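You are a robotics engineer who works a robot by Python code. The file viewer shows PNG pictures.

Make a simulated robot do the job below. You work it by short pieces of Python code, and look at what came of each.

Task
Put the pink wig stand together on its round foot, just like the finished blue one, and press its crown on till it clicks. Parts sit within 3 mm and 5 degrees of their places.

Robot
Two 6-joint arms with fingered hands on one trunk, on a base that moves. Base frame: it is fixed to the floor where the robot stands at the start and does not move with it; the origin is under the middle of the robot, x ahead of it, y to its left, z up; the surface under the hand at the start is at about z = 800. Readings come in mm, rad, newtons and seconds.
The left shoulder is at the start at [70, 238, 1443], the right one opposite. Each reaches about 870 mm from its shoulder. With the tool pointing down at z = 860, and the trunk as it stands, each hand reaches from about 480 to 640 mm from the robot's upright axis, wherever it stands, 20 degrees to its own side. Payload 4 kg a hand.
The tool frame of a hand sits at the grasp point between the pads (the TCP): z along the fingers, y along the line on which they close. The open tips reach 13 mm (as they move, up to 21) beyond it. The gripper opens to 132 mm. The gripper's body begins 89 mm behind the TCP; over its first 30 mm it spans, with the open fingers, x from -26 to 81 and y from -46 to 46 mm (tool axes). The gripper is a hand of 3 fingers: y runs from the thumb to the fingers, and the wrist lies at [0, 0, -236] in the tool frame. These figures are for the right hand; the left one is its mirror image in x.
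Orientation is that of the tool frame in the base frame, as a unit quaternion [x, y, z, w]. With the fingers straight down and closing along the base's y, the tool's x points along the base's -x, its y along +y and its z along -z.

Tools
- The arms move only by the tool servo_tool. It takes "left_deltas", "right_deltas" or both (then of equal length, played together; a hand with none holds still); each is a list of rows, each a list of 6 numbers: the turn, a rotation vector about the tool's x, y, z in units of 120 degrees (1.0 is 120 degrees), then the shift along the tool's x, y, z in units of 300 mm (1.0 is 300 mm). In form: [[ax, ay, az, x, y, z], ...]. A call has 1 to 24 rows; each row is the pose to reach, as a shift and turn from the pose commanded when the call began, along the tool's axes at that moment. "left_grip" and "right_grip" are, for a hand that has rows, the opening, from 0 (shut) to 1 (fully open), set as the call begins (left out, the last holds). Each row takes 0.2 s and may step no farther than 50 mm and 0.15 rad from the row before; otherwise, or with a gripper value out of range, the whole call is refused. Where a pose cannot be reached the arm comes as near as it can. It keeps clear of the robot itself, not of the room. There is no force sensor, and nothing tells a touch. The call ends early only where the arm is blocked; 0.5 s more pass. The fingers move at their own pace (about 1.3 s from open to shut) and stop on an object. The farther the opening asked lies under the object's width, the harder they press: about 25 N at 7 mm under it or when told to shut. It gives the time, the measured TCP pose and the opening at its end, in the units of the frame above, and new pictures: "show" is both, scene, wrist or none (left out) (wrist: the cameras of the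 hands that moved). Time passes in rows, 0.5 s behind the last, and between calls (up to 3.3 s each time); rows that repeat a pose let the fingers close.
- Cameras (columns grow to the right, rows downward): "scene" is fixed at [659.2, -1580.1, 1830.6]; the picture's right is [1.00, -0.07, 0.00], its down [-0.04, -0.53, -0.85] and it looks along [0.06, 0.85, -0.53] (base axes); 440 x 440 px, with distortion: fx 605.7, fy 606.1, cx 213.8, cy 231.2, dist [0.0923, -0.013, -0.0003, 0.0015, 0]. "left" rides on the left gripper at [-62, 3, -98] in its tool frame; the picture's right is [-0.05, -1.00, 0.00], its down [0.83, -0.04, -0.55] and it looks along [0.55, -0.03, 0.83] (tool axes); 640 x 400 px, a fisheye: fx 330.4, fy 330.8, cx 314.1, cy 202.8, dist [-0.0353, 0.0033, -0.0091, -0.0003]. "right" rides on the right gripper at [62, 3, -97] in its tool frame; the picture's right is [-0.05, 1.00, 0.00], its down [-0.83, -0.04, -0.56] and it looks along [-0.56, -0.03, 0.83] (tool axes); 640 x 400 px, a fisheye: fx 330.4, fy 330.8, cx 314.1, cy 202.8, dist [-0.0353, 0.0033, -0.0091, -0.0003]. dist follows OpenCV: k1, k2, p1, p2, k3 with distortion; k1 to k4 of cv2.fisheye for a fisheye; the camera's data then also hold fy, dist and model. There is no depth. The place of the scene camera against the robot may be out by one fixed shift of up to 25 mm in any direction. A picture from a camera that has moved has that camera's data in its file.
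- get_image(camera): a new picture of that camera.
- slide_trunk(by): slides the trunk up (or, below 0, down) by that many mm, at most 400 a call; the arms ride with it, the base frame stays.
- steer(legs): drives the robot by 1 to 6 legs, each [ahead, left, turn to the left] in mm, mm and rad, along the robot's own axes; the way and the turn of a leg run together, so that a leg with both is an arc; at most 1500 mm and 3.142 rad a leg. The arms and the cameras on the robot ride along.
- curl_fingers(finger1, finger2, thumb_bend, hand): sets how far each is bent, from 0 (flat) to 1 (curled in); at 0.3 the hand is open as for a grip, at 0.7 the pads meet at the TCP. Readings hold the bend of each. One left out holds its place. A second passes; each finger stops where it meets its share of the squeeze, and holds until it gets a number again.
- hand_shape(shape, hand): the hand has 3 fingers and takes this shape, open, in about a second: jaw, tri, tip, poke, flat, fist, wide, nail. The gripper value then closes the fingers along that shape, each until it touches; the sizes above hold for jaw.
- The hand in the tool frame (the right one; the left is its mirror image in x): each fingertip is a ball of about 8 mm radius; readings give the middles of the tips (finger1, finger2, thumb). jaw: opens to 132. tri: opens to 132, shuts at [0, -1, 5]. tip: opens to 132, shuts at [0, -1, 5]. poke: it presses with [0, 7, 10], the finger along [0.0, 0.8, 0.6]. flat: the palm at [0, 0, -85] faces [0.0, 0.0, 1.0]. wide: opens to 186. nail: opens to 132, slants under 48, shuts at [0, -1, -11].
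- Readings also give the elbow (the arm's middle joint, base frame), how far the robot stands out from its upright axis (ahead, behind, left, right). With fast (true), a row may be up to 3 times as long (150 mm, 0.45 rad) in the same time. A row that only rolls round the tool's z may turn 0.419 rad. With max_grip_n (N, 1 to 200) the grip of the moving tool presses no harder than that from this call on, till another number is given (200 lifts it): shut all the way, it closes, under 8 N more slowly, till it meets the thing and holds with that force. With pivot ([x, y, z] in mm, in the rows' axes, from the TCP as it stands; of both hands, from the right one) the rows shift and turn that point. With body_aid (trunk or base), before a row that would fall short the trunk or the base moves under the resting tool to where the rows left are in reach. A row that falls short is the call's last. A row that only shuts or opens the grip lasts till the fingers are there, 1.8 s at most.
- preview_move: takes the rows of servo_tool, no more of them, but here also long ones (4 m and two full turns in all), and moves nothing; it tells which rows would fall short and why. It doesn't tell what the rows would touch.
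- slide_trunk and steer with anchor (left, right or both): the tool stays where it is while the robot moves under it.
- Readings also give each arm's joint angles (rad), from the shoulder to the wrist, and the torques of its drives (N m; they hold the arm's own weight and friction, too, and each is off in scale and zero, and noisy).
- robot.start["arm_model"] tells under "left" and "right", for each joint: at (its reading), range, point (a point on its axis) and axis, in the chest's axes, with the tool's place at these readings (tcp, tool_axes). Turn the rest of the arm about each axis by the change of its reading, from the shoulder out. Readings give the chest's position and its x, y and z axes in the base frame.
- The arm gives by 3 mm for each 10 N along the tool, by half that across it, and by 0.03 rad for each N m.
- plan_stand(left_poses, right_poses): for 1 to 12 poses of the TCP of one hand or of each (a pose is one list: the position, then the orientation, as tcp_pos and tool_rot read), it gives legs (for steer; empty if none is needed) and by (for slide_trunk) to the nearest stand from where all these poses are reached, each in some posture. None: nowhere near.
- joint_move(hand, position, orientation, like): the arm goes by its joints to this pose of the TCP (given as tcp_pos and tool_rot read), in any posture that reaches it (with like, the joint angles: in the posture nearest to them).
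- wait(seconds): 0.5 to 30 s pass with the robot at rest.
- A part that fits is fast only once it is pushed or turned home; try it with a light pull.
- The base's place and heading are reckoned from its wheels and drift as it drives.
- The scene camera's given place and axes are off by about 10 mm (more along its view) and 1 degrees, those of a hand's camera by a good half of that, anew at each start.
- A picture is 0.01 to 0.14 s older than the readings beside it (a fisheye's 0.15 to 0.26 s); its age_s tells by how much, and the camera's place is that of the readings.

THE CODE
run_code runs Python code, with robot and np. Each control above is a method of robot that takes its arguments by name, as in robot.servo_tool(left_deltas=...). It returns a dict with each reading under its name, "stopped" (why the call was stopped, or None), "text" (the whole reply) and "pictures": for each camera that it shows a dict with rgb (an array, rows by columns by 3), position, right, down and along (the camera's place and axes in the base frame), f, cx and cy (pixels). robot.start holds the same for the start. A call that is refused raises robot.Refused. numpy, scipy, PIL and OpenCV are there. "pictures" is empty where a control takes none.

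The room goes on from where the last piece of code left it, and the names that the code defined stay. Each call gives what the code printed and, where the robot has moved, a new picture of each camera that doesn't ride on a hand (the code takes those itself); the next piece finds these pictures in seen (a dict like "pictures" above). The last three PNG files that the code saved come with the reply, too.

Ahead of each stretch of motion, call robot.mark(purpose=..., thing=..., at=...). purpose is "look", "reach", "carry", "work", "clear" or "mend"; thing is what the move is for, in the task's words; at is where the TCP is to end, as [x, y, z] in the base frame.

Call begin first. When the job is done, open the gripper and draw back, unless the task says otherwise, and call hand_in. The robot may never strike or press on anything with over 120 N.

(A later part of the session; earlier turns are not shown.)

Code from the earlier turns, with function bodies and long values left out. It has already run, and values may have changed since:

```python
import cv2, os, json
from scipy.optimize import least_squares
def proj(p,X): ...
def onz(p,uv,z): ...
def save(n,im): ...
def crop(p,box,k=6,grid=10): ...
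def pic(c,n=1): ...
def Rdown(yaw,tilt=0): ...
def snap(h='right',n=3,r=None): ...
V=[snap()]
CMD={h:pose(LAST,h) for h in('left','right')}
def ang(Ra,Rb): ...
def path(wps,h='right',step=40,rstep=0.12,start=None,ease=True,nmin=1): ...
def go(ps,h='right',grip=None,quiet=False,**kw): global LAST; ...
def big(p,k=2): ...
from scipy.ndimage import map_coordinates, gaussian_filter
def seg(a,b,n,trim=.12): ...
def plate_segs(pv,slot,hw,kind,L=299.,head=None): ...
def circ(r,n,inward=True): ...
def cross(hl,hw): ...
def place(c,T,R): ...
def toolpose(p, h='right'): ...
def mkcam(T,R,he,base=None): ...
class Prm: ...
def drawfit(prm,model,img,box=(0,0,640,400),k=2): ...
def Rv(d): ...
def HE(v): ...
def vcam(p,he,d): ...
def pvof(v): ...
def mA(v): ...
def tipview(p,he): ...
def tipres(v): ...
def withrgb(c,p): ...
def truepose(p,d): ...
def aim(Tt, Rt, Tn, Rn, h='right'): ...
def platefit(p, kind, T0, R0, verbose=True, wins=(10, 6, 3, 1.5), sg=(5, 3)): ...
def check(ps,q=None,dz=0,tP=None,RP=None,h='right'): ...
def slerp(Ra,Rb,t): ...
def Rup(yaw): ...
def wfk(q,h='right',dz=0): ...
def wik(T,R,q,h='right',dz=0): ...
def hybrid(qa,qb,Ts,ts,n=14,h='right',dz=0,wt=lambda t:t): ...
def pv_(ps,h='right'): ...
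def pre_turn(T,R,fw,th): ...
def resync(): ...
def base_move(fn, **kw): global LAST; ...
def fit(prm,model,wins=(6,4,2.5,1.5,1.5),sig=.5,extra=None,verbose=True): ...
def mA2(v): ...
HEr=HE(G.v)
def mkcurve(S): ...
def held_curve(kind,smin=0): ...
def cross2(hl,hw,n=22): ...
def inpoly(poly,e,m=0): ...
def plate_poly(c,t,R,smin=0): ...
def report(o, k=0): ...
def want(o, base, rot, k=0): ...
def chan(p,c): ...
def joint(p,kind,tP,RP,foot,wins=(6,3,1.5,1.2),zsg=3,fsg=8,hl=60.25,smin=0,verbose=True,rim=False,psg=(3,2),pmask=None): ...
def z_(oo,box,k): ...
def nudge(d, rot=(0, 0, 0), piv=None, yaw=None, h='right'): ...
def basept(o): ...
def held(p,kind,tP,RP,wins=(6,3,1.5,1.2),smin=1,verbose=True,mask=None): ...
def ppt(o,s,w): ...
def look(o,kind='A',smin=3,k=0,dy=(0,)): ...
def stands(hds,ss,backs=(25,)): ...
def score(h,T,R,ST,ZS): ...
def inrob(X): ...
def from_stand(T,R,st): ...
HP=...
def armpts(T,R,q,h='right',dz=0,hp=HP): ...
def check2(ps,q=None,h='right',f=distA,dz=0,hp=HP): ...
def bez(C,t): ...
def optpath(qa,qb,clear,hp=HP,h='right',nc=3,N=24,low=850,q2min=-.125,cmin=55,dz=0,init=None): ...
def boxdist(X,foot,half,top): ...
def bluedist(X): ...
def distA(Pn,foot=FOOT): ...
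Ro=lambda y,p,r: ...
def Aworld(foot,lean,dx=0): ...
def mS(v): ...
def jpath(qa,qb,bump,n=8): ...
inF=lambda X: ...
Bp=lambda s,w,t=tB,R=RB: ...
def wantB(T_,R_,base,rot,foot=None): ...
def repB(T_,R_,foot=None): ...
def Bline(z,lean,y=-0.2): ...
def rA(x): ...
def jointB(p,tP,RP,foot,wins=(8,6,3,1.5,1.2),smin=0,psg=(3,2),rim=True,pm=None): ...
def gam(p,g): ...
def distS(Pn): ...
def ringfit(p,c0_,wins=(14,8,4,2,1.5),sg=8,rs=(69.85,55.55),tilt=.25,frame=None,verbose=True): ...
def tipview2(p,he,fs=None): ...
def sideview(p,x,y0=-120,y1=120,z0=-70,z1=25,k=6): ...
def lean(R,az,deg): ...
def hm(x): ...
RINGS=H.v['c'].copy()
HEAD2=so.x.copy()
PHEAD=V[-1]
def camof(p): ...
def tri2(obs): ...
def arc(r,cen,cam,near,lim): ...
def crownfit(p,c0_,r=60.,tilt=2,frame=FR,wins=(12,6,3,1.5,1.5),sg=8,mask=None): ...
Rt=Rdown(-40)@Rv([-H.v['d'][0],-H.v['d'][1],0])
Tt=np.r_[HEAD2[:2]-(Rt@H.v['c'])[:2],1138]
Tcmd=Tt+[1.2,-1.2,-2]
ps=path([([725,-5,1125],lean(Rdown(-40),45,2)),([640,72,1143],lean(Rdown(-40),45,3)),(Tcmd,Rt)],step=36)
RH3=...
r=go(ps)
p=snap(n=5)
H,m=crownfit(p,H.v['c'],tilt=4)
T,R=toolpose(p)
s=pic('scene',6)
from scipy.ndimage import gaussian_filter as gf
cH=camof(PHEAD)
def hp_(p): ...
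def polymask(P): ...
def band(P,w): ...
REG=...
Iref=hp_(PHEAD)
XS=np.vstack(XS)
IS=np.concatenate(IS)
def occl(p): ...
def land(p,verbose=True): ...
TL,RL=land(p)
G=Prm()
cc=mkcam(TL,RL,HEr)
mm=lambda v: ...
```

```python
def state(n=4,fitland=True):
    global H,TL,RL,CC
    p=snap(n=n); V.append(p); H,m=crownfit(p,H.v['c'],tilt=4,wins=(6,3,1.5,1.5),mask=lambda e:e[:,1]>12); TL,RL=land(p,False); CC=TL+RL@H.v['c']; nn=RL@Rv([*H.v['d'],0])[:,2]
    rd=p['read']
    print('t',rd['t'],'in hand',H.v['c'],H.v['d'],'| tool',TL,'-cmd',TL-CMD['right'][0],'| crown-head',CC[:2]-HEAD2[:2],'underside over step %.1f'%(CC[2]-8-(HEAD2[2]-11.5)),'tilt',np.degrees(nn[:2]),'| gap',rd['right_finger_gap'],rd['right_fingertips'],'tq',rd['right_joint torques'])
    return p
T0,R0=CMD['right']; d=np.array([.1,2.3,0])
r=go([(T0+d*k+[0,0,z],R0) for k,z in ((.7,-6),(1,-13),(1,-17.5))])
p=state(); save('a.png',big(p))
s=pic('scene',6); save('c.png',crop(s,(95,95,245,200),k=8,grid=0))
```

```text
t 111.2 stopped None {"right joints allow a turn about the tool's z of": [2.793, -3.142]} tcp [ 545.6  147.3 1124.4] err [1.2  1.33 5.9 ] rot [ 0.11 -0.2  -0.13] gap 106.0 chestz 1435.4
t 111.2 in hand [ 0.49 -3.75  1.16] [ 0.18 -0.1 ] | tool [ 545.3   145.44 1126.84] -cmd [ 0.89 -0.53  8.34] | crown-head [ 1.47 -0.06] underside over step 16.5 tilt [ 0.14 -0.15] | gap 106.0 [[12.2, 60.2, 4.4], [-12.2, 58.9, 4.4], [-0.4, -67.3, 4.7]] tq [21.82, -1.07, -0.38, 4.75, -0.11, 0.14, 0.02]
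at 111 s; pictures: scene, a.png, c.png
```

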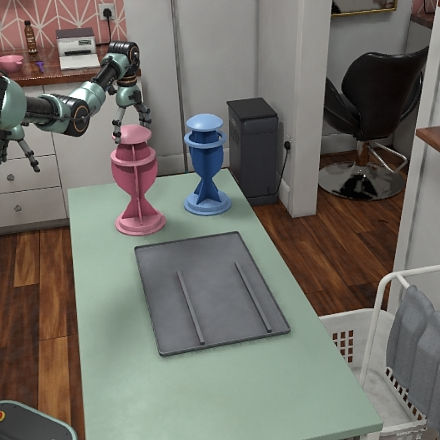

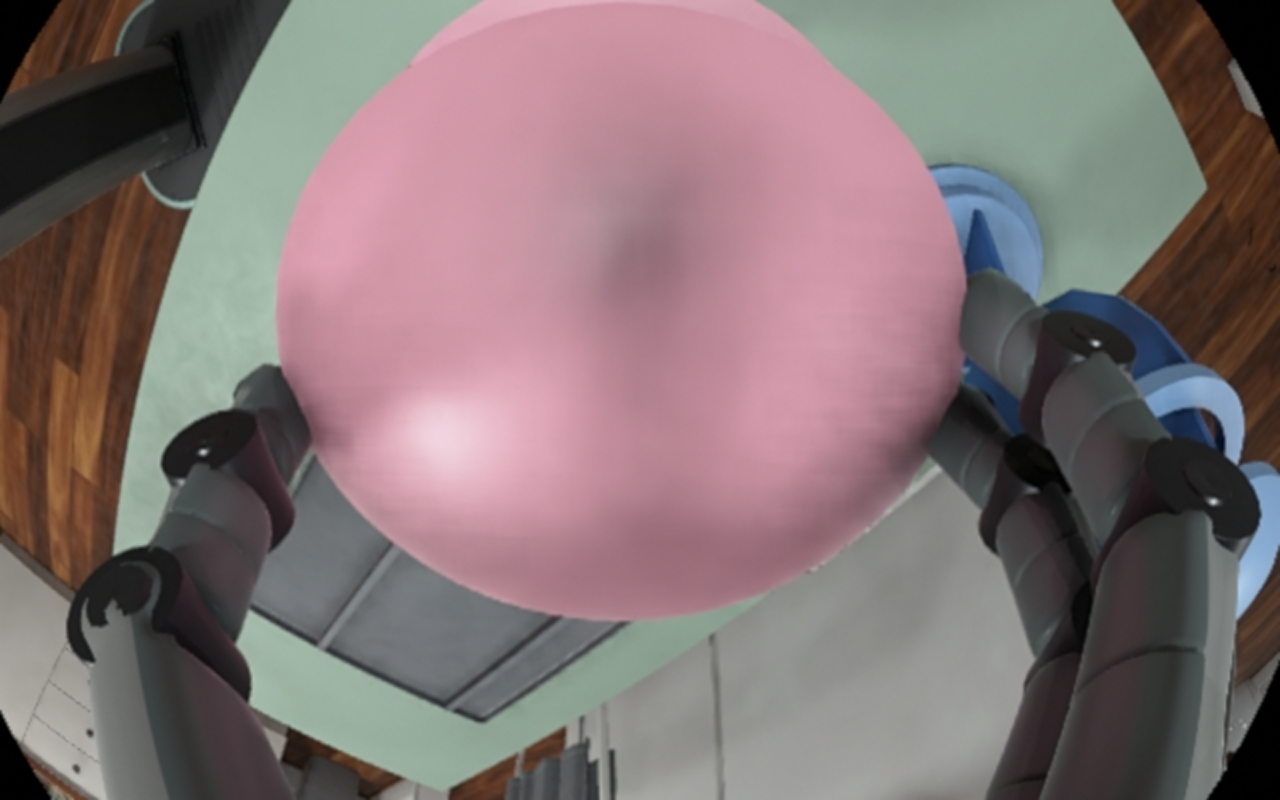

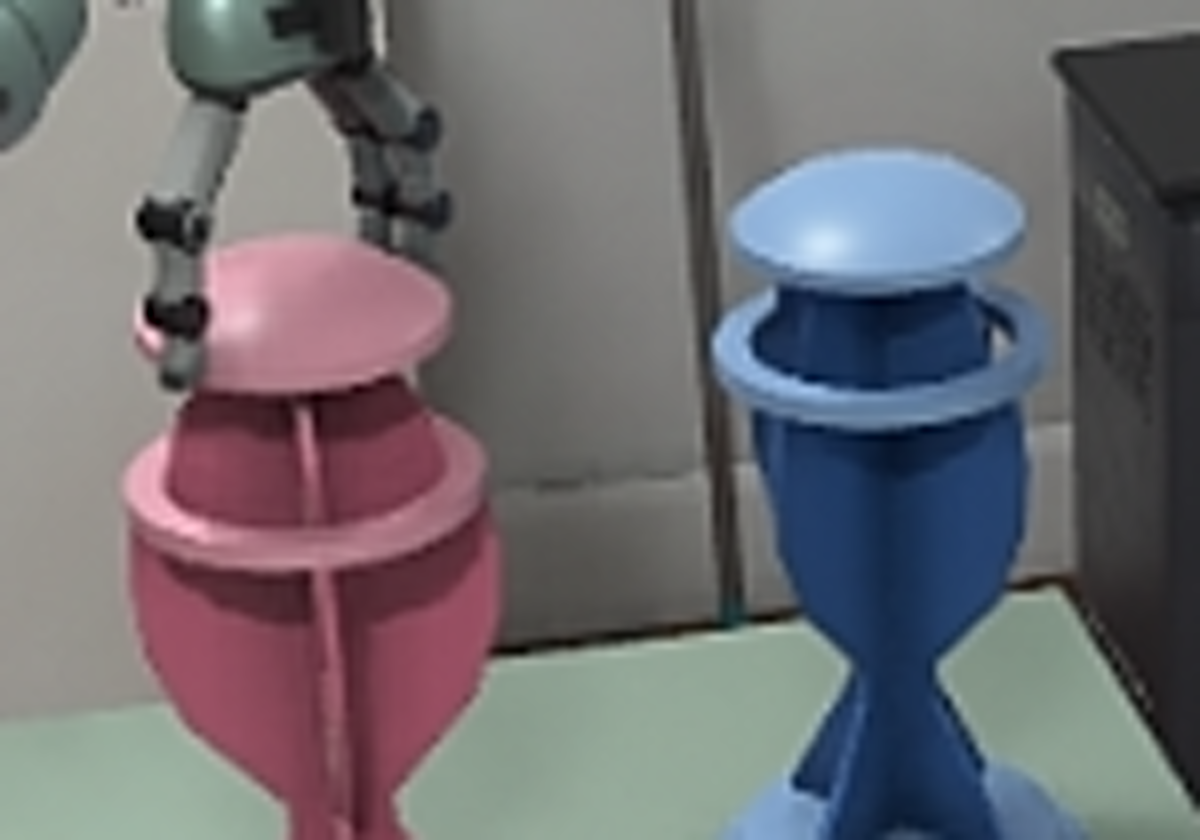

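```python
robot.mark(purpose='work',thing='pink crown',at=[544,146,1109])
T0,R0=CMD['right']; d=np.array([-1.3,0,0])
r=go([(T0+d*k+[0,0,z],R0) for k,z in ((1,-3),(1,-6),(1,-9))])
p=state(); save('a.png',big(p))
s=pic('scene',6); save('c.png',crop(s,(95,95,245,200),k=8,grid=0))
```

```text
t 112.1 stopped None {"right joints allow a turn about the tool's z of": [2.793, -3.142]} tcp [ 543.5  145.  1115.3] err [ 0.4  -0.97  5.8 ] rot [ 0.11 -0.2  -0.13] gap 106.0 chestz 1435.4
t 112.1 in hand [ 0.51 -3.82  1.12] [-0.01 -0.16] | tool [ 543.9   145.39 1118.45] -cmd [ 0.8  -0.58  8.95] | crown-head [ 0.01 -0.16] underside over step 8.1 tilt [0.31 0.03] | gap 106.0 [[12.2, 60.2, 4.4], [-12.2, 58.9, 4.4], [-0.4, -67.3, 4.7]] tq [21.53, -1.64, -0.42, 5.2, -0.19, 0.17, -0.01]
at 112 s; pictures: scene, a.png, c.png
```

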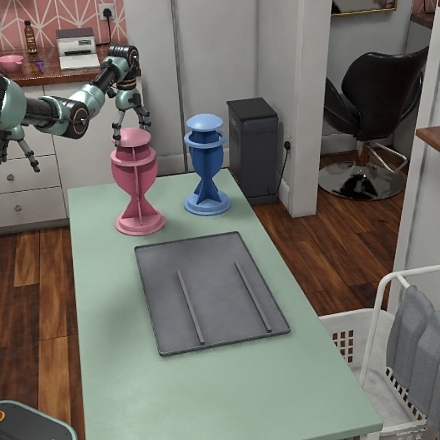

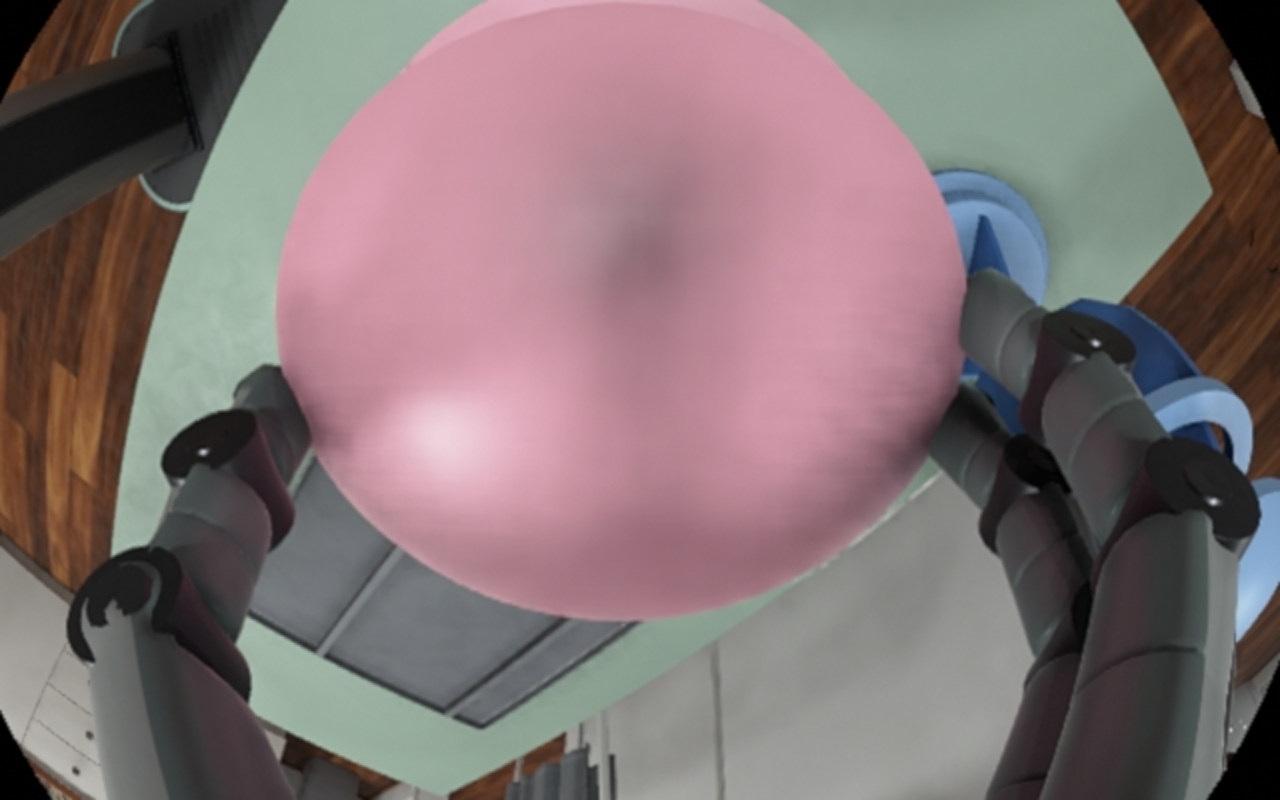

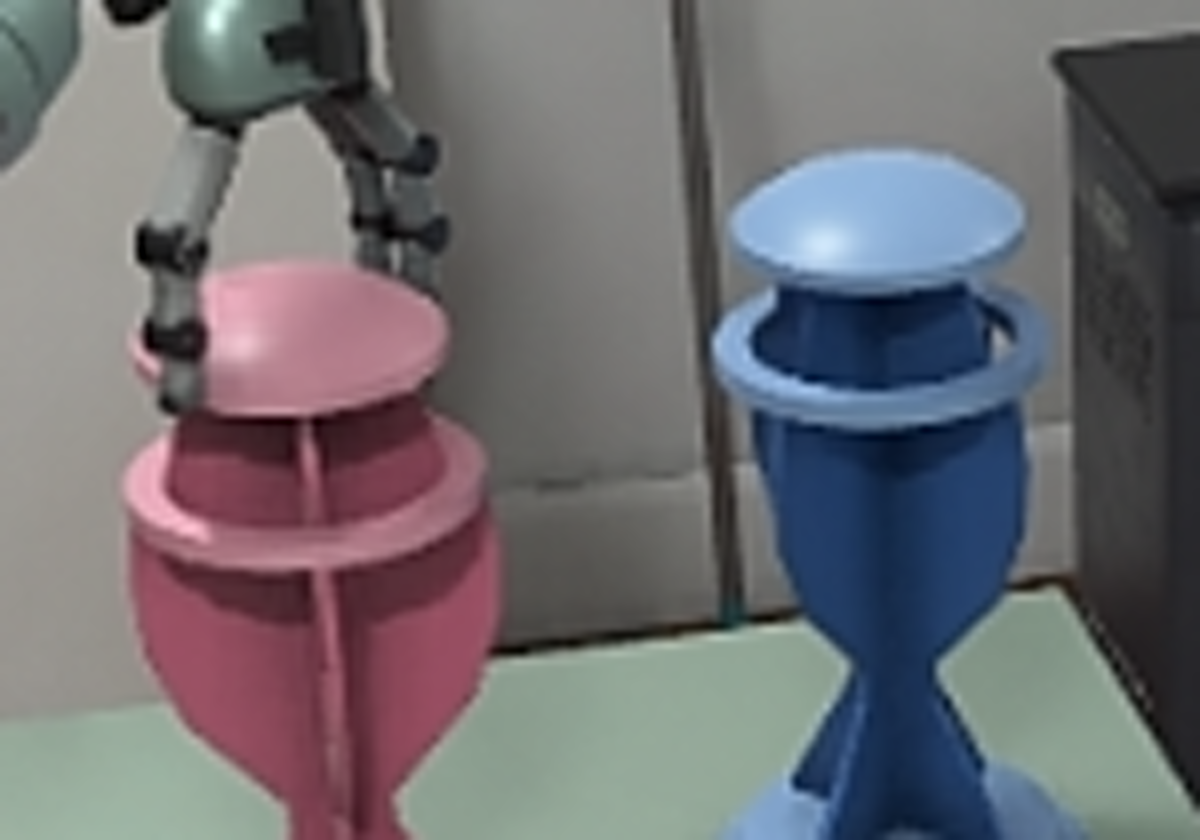

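```python
T0,R0=CMD['right']
r=go([(T0+[0,0,z],R0) for z in (-3,-6,-8.5)])
p=state(); save('a.png',big(p))
s=pic('scene',6); save('c.png',crop(s,(95,95,245,200),k=8,grid=0))
```

```text
t 113.0 stopped None {"right joints allow a turn about the tool's z of": [2.793, -3.142]} tcp [ 544.1  144.9 1109.4] err [ 1.   -1.07  8.4 ] rot [ 0.29 -0.39  0.01] gap 105.6 chestz 1435.3
t 113.0 in hand [ 0.63 -3.92  0.73] [-0.03 -0.7 ] | tool [ 543.53  145.15 1110.24] -cmd [ 0.42 -0.82  9.24] | crown-head [-0.52 -0.4 ] underside over step 0.3 tilt [ 0.79 -0.25] | gap 105.6 [[12.2, 60.2, 4.4], [-12.2, 58.9, 4.4], [-0.4, -67.3, 4.7]] tq [18.74, -0.53, -0.37, 3.93, -0.11, -0.02, -0.07]
at 113 s; pictures: scene, a.png, c.png
```

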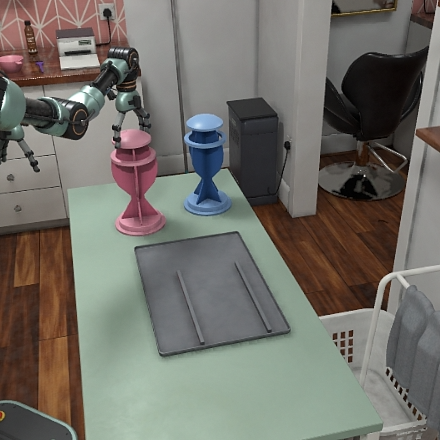

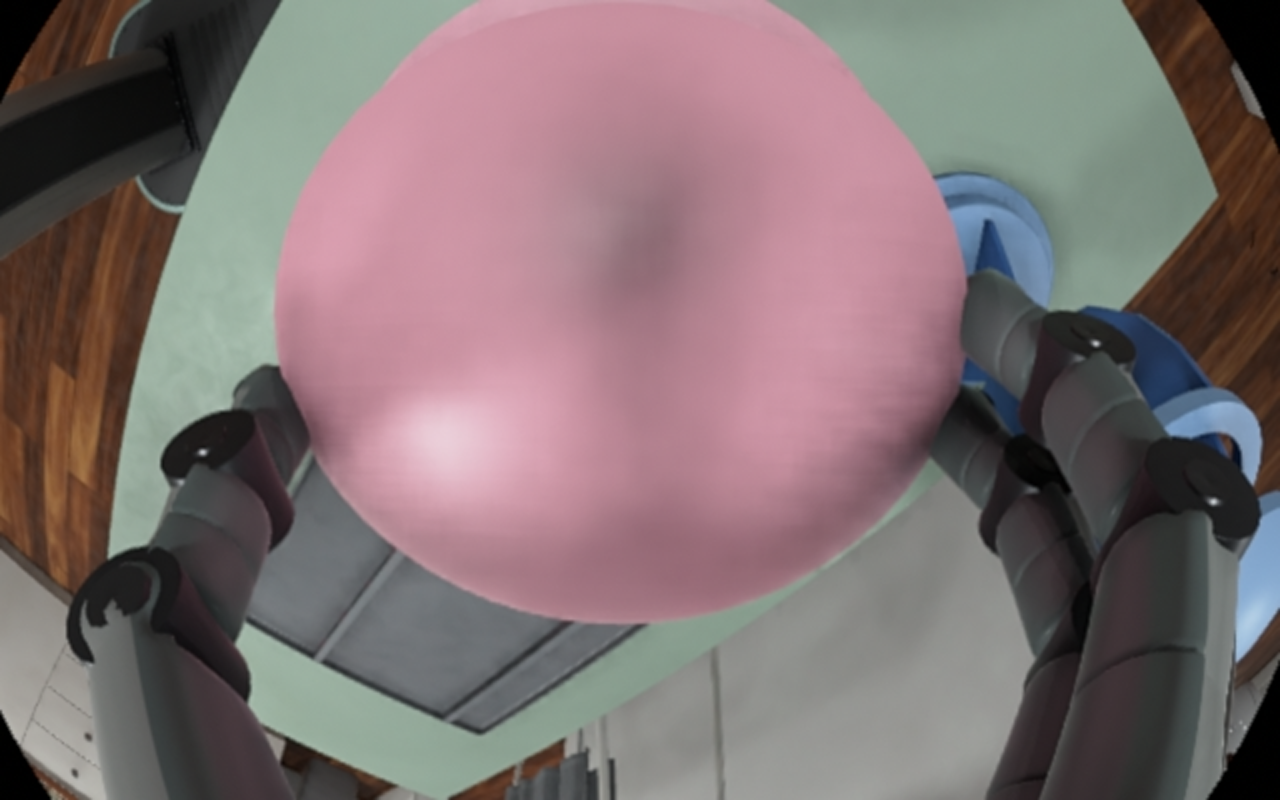

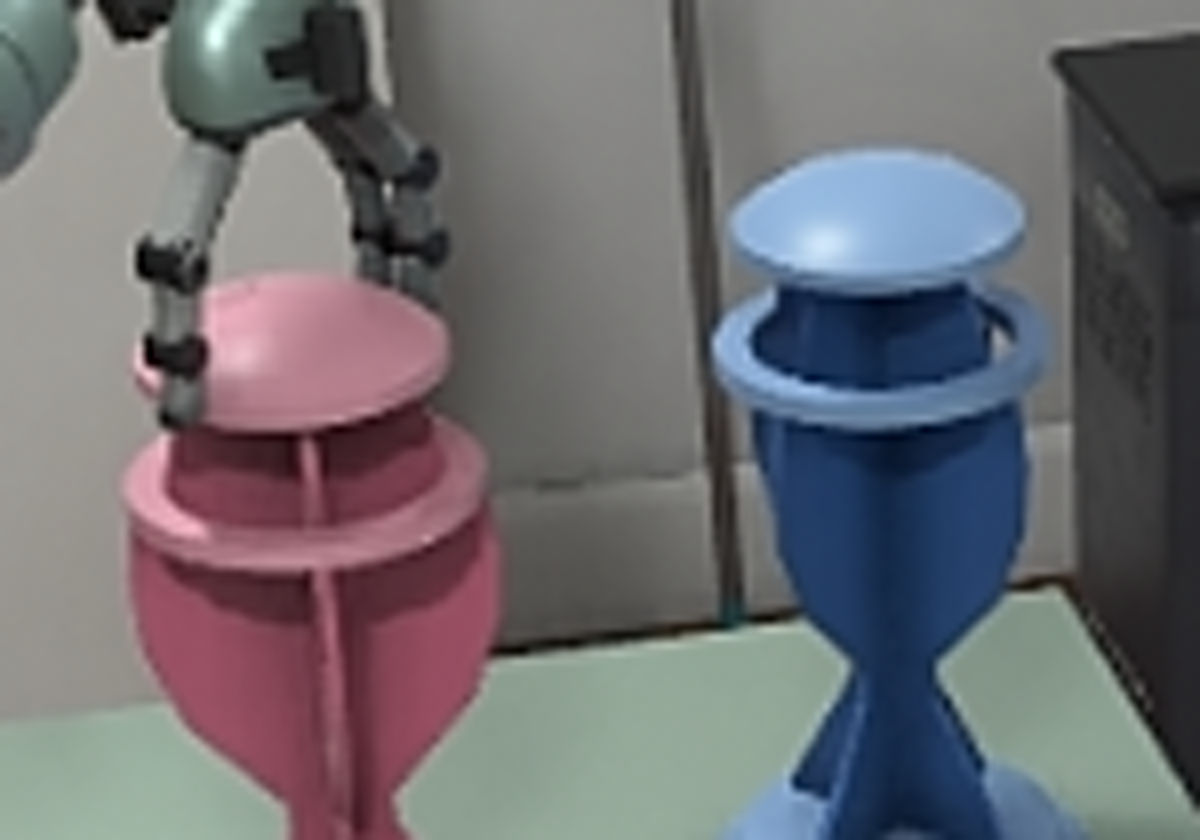

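```python
SC=[s]
T0,R0=CMD['right']
r=go([(T0+[0,0,z],R0) for z in (-.5,-1.5,-3,-4.5)],grip=0.45,max_grip_n=18)
p=state(); save('a.png',big(p))
s=pic('scene',8); SC.append(s); save('c.png',crop(s,(95,95,245,200),k=8,grid=0))
```

```text
t 114.1 stopped None {"right joints allow a turn about the tool's z of": [2.793, -3.142]} tcp [ 543.8  145.4 1109.1] err [ 0.7  -0.57 12.6 ] rot [ 0.39 -0.43  0.01] gap 104.1 chestz 1435.2
t 114.1 in hand [ 0.64 -3.68  0.25] [ 0.33 -0.78] | tool [ 543.43  144.76 1109.64] -cmd [ 0.32 -1.21 13.14] | crown-head [-0.48 -0.6 ] underside over step 0.1 tilt [ 0.76 -0.38] | gap 104.1 [[12.2, 59.5, 5.1], [-12.5, 58.4, 5.2], [-0.5, -66.5, 3.4]] tq [16.0, -0.23, -0.53, 2.72, -0.1, 0.18, -0.05]
at 114 s; pictures: scene, a.png, c.png
```

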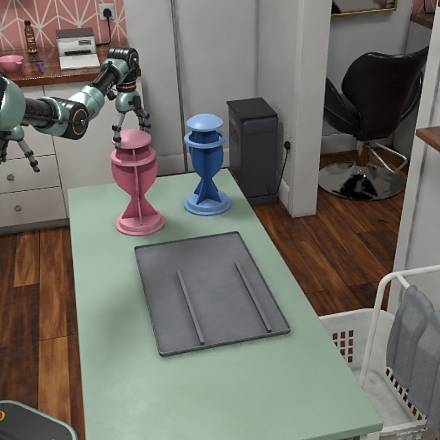

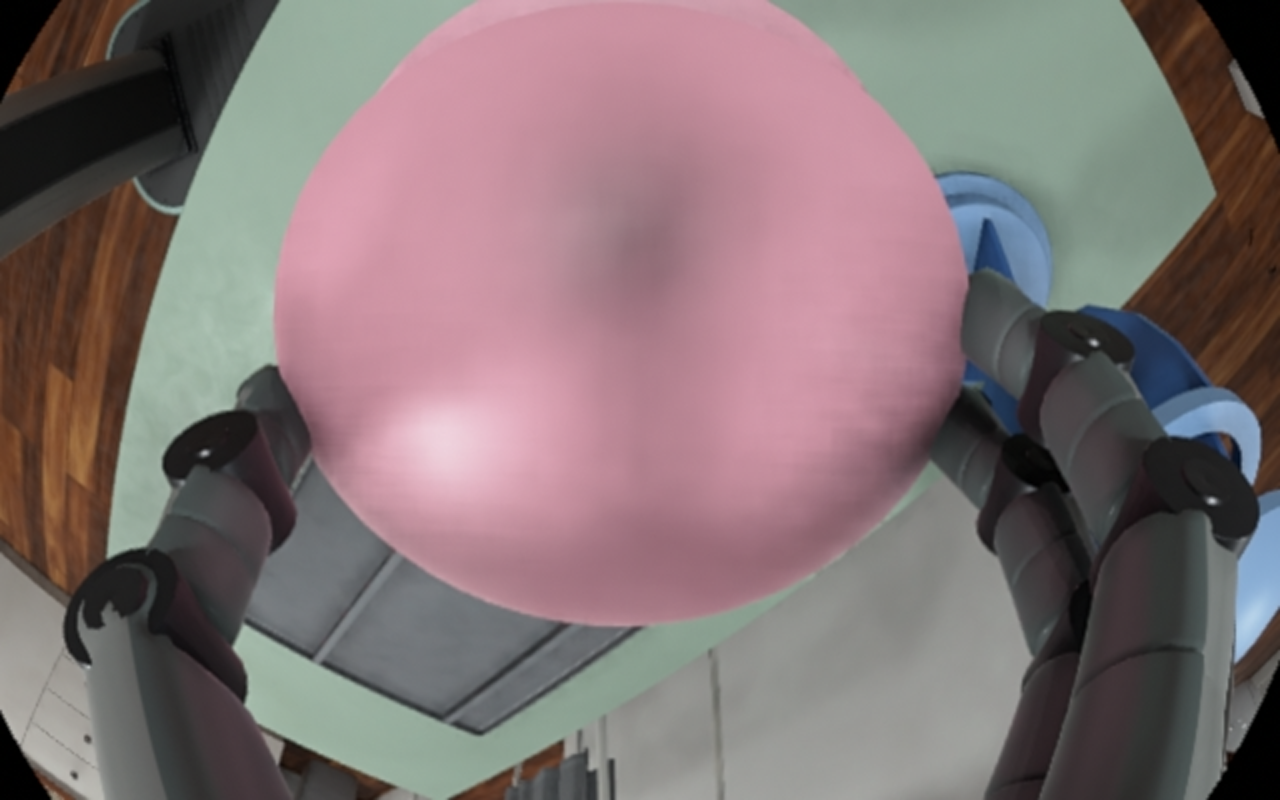

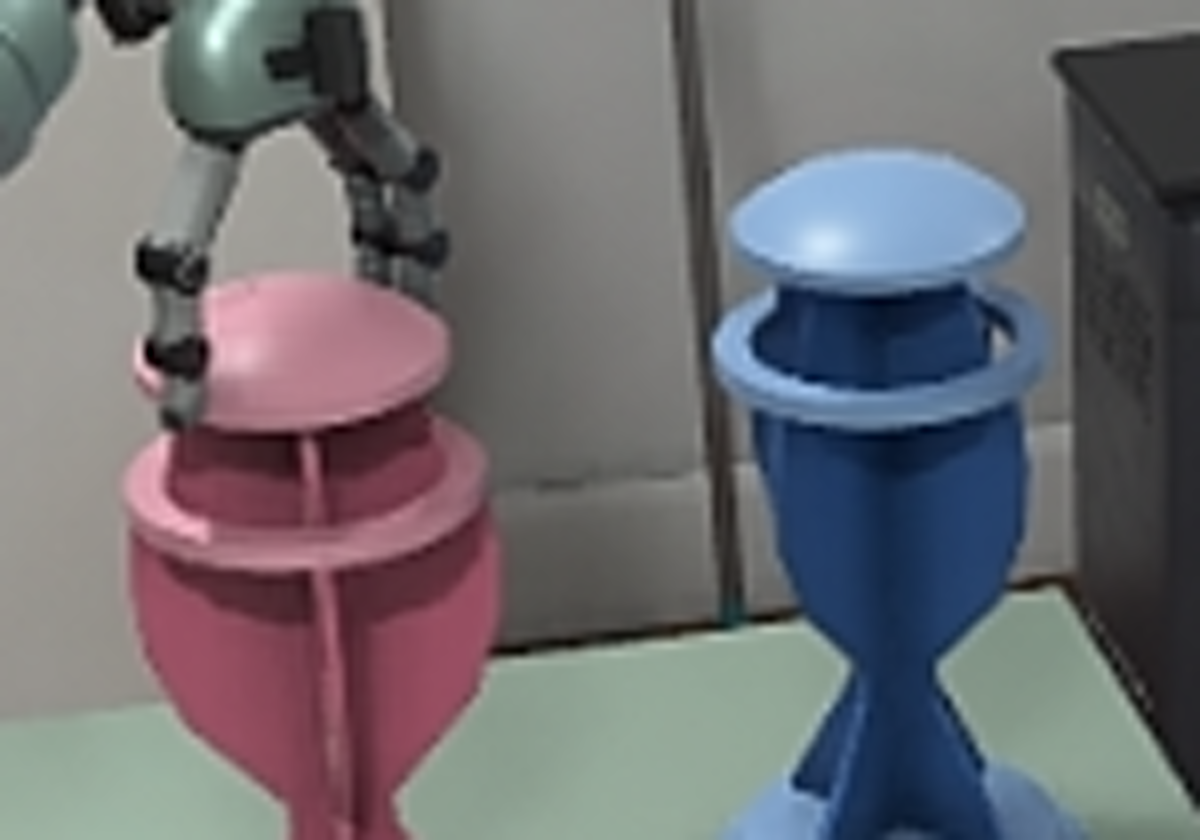

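```python
s=pic('scene',16)
def arcs(r,cen,a0,a1,n=60,inward=True):
    t=np.radians(np.linspace(a0,a1,n)); f=lambda r,t:np.c_[r*np.cos(t),r*np.sin(t),0*t]+cen
    return [f(r,t),f(r,t+.002),f(r+(-.1 if inward else .1),t)]
def prof(s,cen,az):
    # brightness along the vertical, sampled over the front arcs of both radii
    out={}
    g=s['rgb'].astype(float).max(2)
    for r in (69.85,60):
        zs=np.arange(-25,75,.25); t=np.radians(np.r_[np.linspace(az-30,az-8,20),np.linspace(az+14,az+40,20)])
        P=np.array([[cen[0]+r*np.cos(a),cen[1]+r*np.sin(a),cen[2]+z] for z in zs for a in t]); u=proj(s,P)
        I=map_coordinates(g,[u[:,1],u[:,0]],order=3).reshape(len(zs),-1).mean(1); d=np.gradient(I,zs); out[r]=(zs,I,d)
    return out
# centres from the ring's outline
res={}
for nm,c0_,ch in (('pink',[541,143,1055],0),('blue',[768,229,1055],2)):
    im=s['rgb'].astype(float); 
    print(nm,proj(s,np.array([c0_])))
save('a.png',crop(s,(100,120,170,175),k=16,grid=5)); save('b.png',crop(s,(170,105,240,160),k=16,grid=5))
print(s['position'],s['along'])
```

```text
pink [[133.78 152.67]]
blue [[205.93 139.42]]
[  659.6 -1580.   1830.6] [ 0.06  0.85 -0.53]
at 114 s; pictures: a.png, b.png
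```

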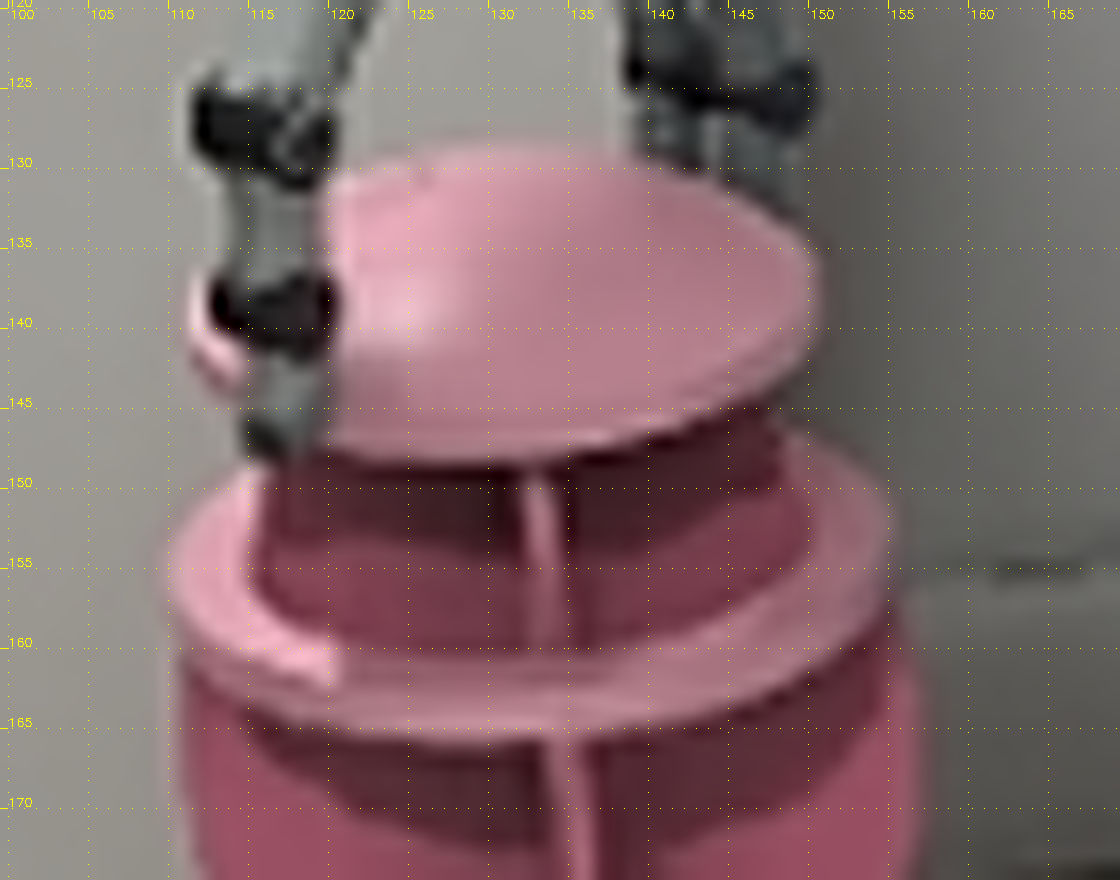

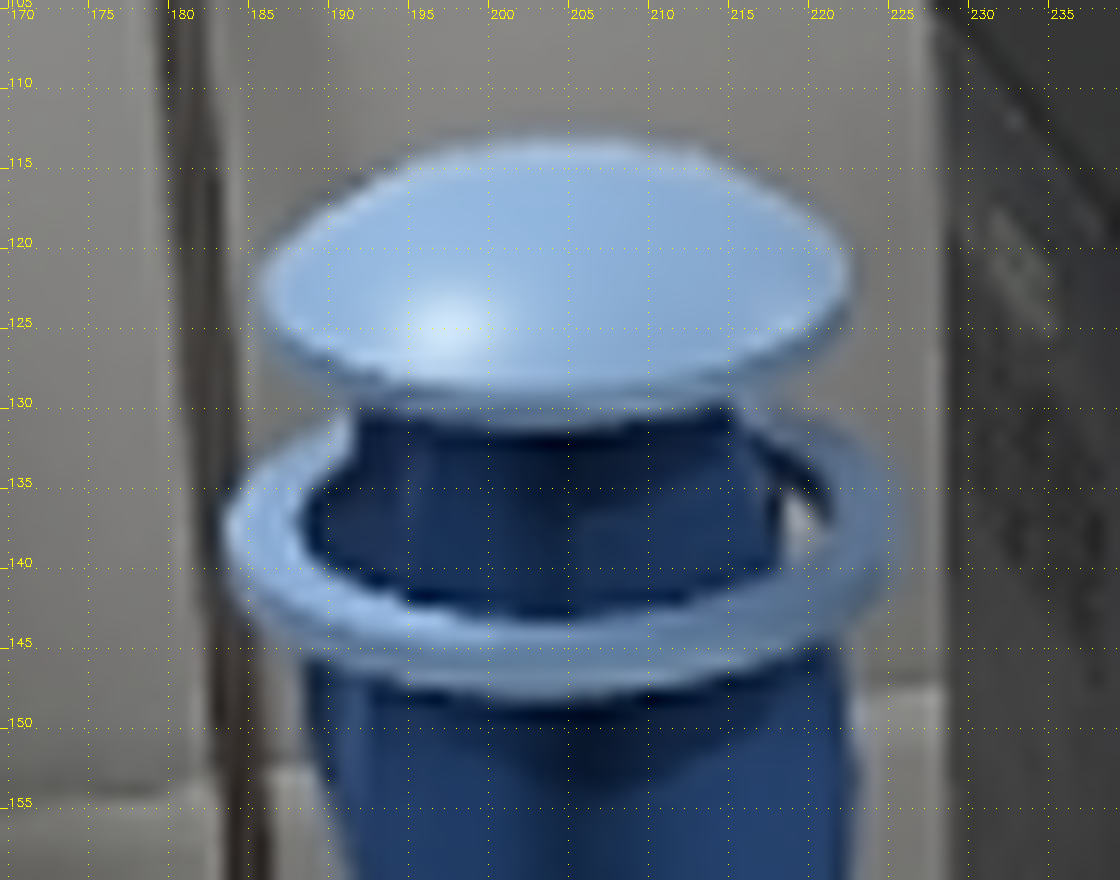

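```python
s['ch_G']=s['rgb'][...,1].astype(float)
def standfit(s,c0_,gap=53):
    G=Prm(); G.add('c',c0_,[10,10,10]); G.add('g',[gap],6)
    def mm(v):
        o_=dict(ch='G',pinkin=False,thr=8); c_=v['c']
        out=[]
        for a0,a1 in ((-128,-96),(-74,-50)):
            out.append((s,s,arcs(69.85,c_,a0,a1,20),o_))
            out.append((s,s,arcs(55.55,c_+[0,0,9.5],a0,a1,20,False),o_))
            out.append((s,s,arcs(60,c_+[0,0,v['g'][0]],max(a0,-118),min(a1,-55),20),o_))
        return out
    fit(G,mm,wins=(2.5,1.5,1.2,1.2),sig=.15,verbose=False); return G,mm
for nm,c0_ in (('pink',[538,143,1045]),('blue',[766,229,1052])):
    G,mm=standfit(s,c0_); print(nm,G.v,G.sd['g'],G.rms,G.n)
    save(nm+'.png',drawfit(G,mm,s,(100,120,170,175) if nm=='pink' else (170,105,240,160),12))
```

```text
pink {'c': array([ 535.7 ,  130.24, 1050.3 ]), 'g': array([51.84])} [0.23] 0.11322538261870449 120
blue {'c': array([ 761.07,  234.11, 1054.5 ]), 'g': array([51.39])} [0.23] 0.11645527962761355 120
at 114 s; pictures: pink.png, blue.png
```

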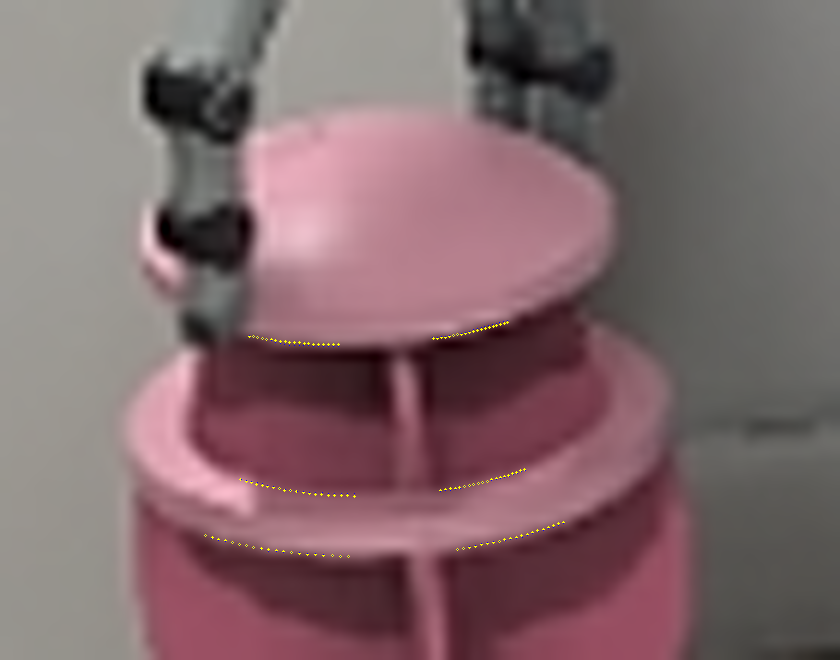

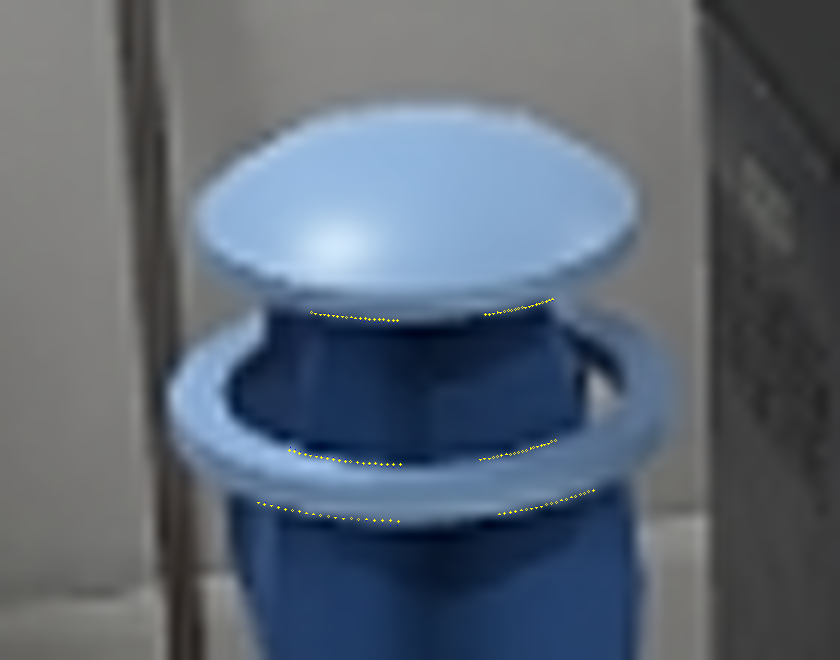

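```python
T0,R0=CMD['right']; TSEAT=T0+[0,0,4.5+1.2]
r=go([(T0+[0,0,z],R0) for z in (-2,-4.5,-7,-9)],grip=0.40,max_grip_n=25)
p=state(); save('a.png',big(p))
s=pic('scene',12); s['ch_G']=s['rgb'][...,1].astype(float); SC.append(s); G,mm=standfit(s,[538,143,1045]); print(G.v); save('c.png',crop(s,(95,95,245,250),k=7,grid=0))
```

```text
t 115.1 stopped None {"right joints allow a turn about the tool's z of": [2.793, -3.142]} tcp [ 542.8  146.8 1107.2] err [-0.3   0.83 19.7 ] rot [ 0.57 -0.62 -0.13] gap 103.2 chestz 1435.6
t 115.1 in hand [ 0.71 -3.7  -0.33] [ 0.62 -1.05] | tool [ 543.52  145.91 1107.81] -cmd [ 0.42 -0.06 20.31] | crown-head [-0.44  0.58] underside over step -1.1 tilt [ 0.88 -0.62] | gap 103.2 [[12.2, 59.5, 5.1], [-12.5, 58.4, 5.2], [-0.5, -66.5, 3.4]] tq [7.33, -1.01, -0.53, -0.46, 0.02, 0.28, 0.01]
{'c': array([ 535.46,  130.58, 1050.1 ]), 'g': array([51.1])}
at 115 s; pictures: scene, a.png, c.png
```

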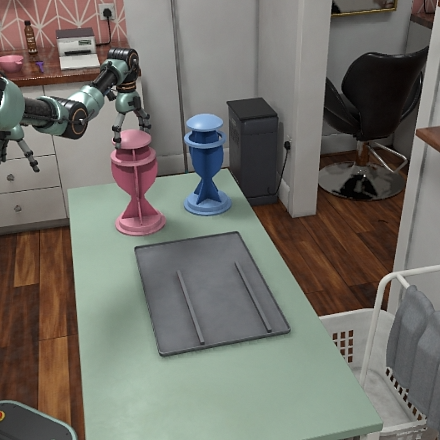

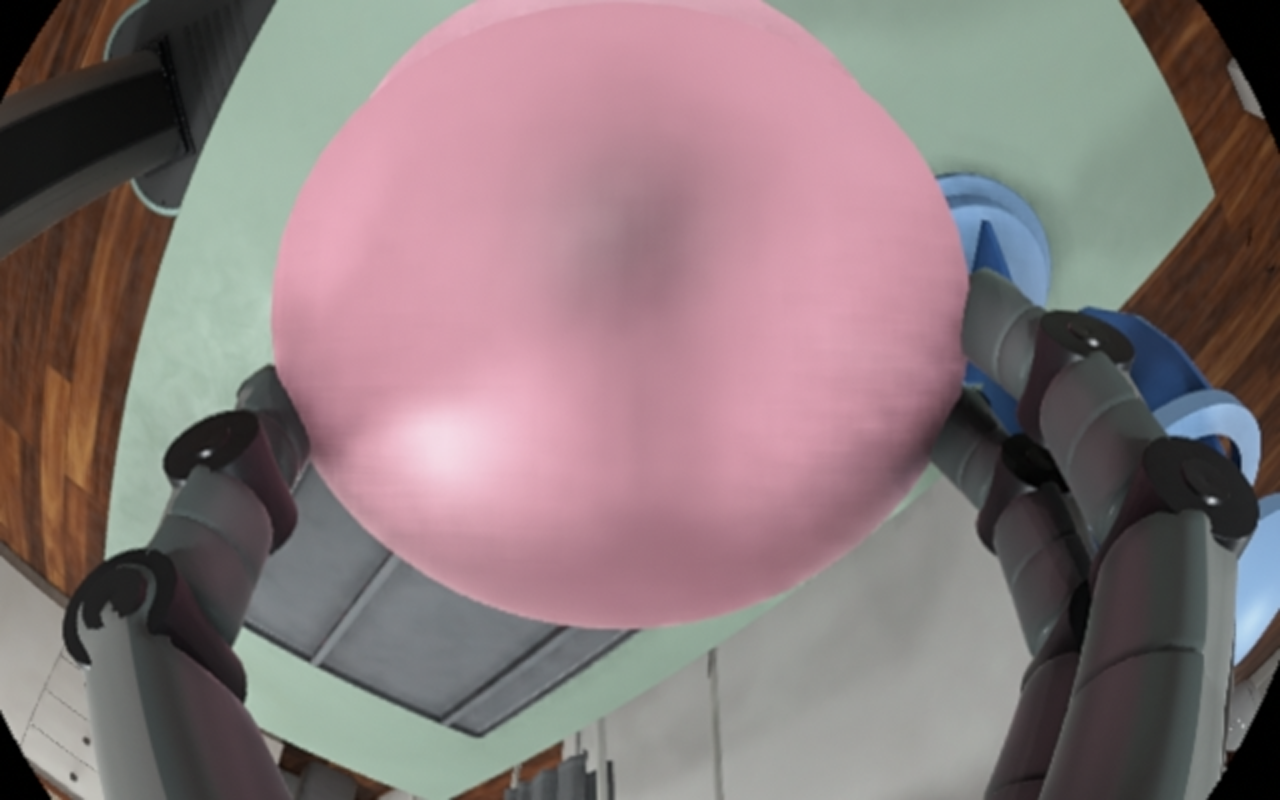

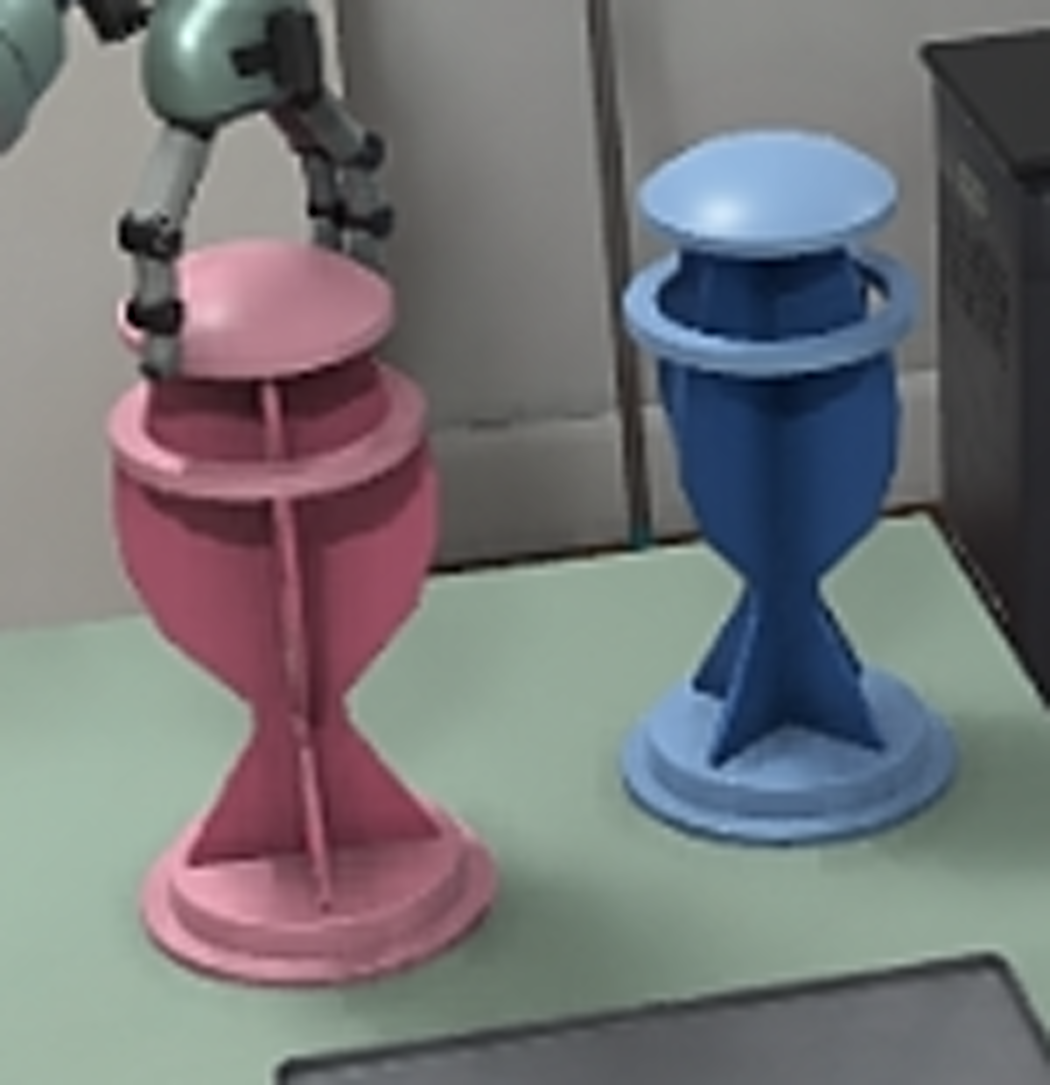

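```python
T0,R0=CMD['right']; print(T0); TPRESS=T0.copy()
robot.mark(purpose='work',thing='pink crown',at=[544,146,1112])
r=go([(T0+[0,0,z],R0) for z in (5,10,13.5,16,18)],max_grip_n=12)
p=state(); save('a.png',big(p))
s=pic('scene',12); s['ch_G']=s['rgb'][...,1].astype(float); SC.append(s); G,mm=standfit(s,[538,143,1045]); print(G.v); save('c.png',crop(s,(95,95,245,250),k=7,grid=0))
d=(SC[-1]['rgb'].astype(float)/SC[-1]['rgb'].mean()-SC[-2]['rgb'].astype(float)/SC[-2]['rgb'].mean())*250+128
save('d.png',crop(dict(rgb=np.clip(d,0,255).astype(np.uint8)),(95,95,245,250),k=7,grid=0))
```

```text
[ 543.1   145.97 1087.5 ]
t 116.5 stopped None {"right joints allow a turn about the tool's z of": [2.793, -3.142]} tcp [ 544.4  145.9 1111.1] err [ 1.3  -0.07  5.6 ] rot [ 0.18 -0.35 -0.13] gap 103.2 chestz 1435.1
t 116.5 in hand [ 0.6  -3.63  0.69] [-0.15 -0.51] | tool [ 544.17  144.17 1110.4 ] -cmd [ 1.07 -1.8   4.9 ] | crown-head [ 0.33 -1.17] underside over step 0.5 tilt [ 0.72 -0.05] | gap 103.2 [[11.9, 60.1, 5.2], [-11.8, 59.6, 5.6], [0.8, -66.5, 4.1]] tq [22.88, -1.41, -0.24, 4.83, -0.1, -0.07, 0.03]
{'c': array([ 536.43,  125.55, 1054.7 ]), 'g': array([51.31])}
at 116 s; pictures: scene, a.png, c.png, d.png
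```

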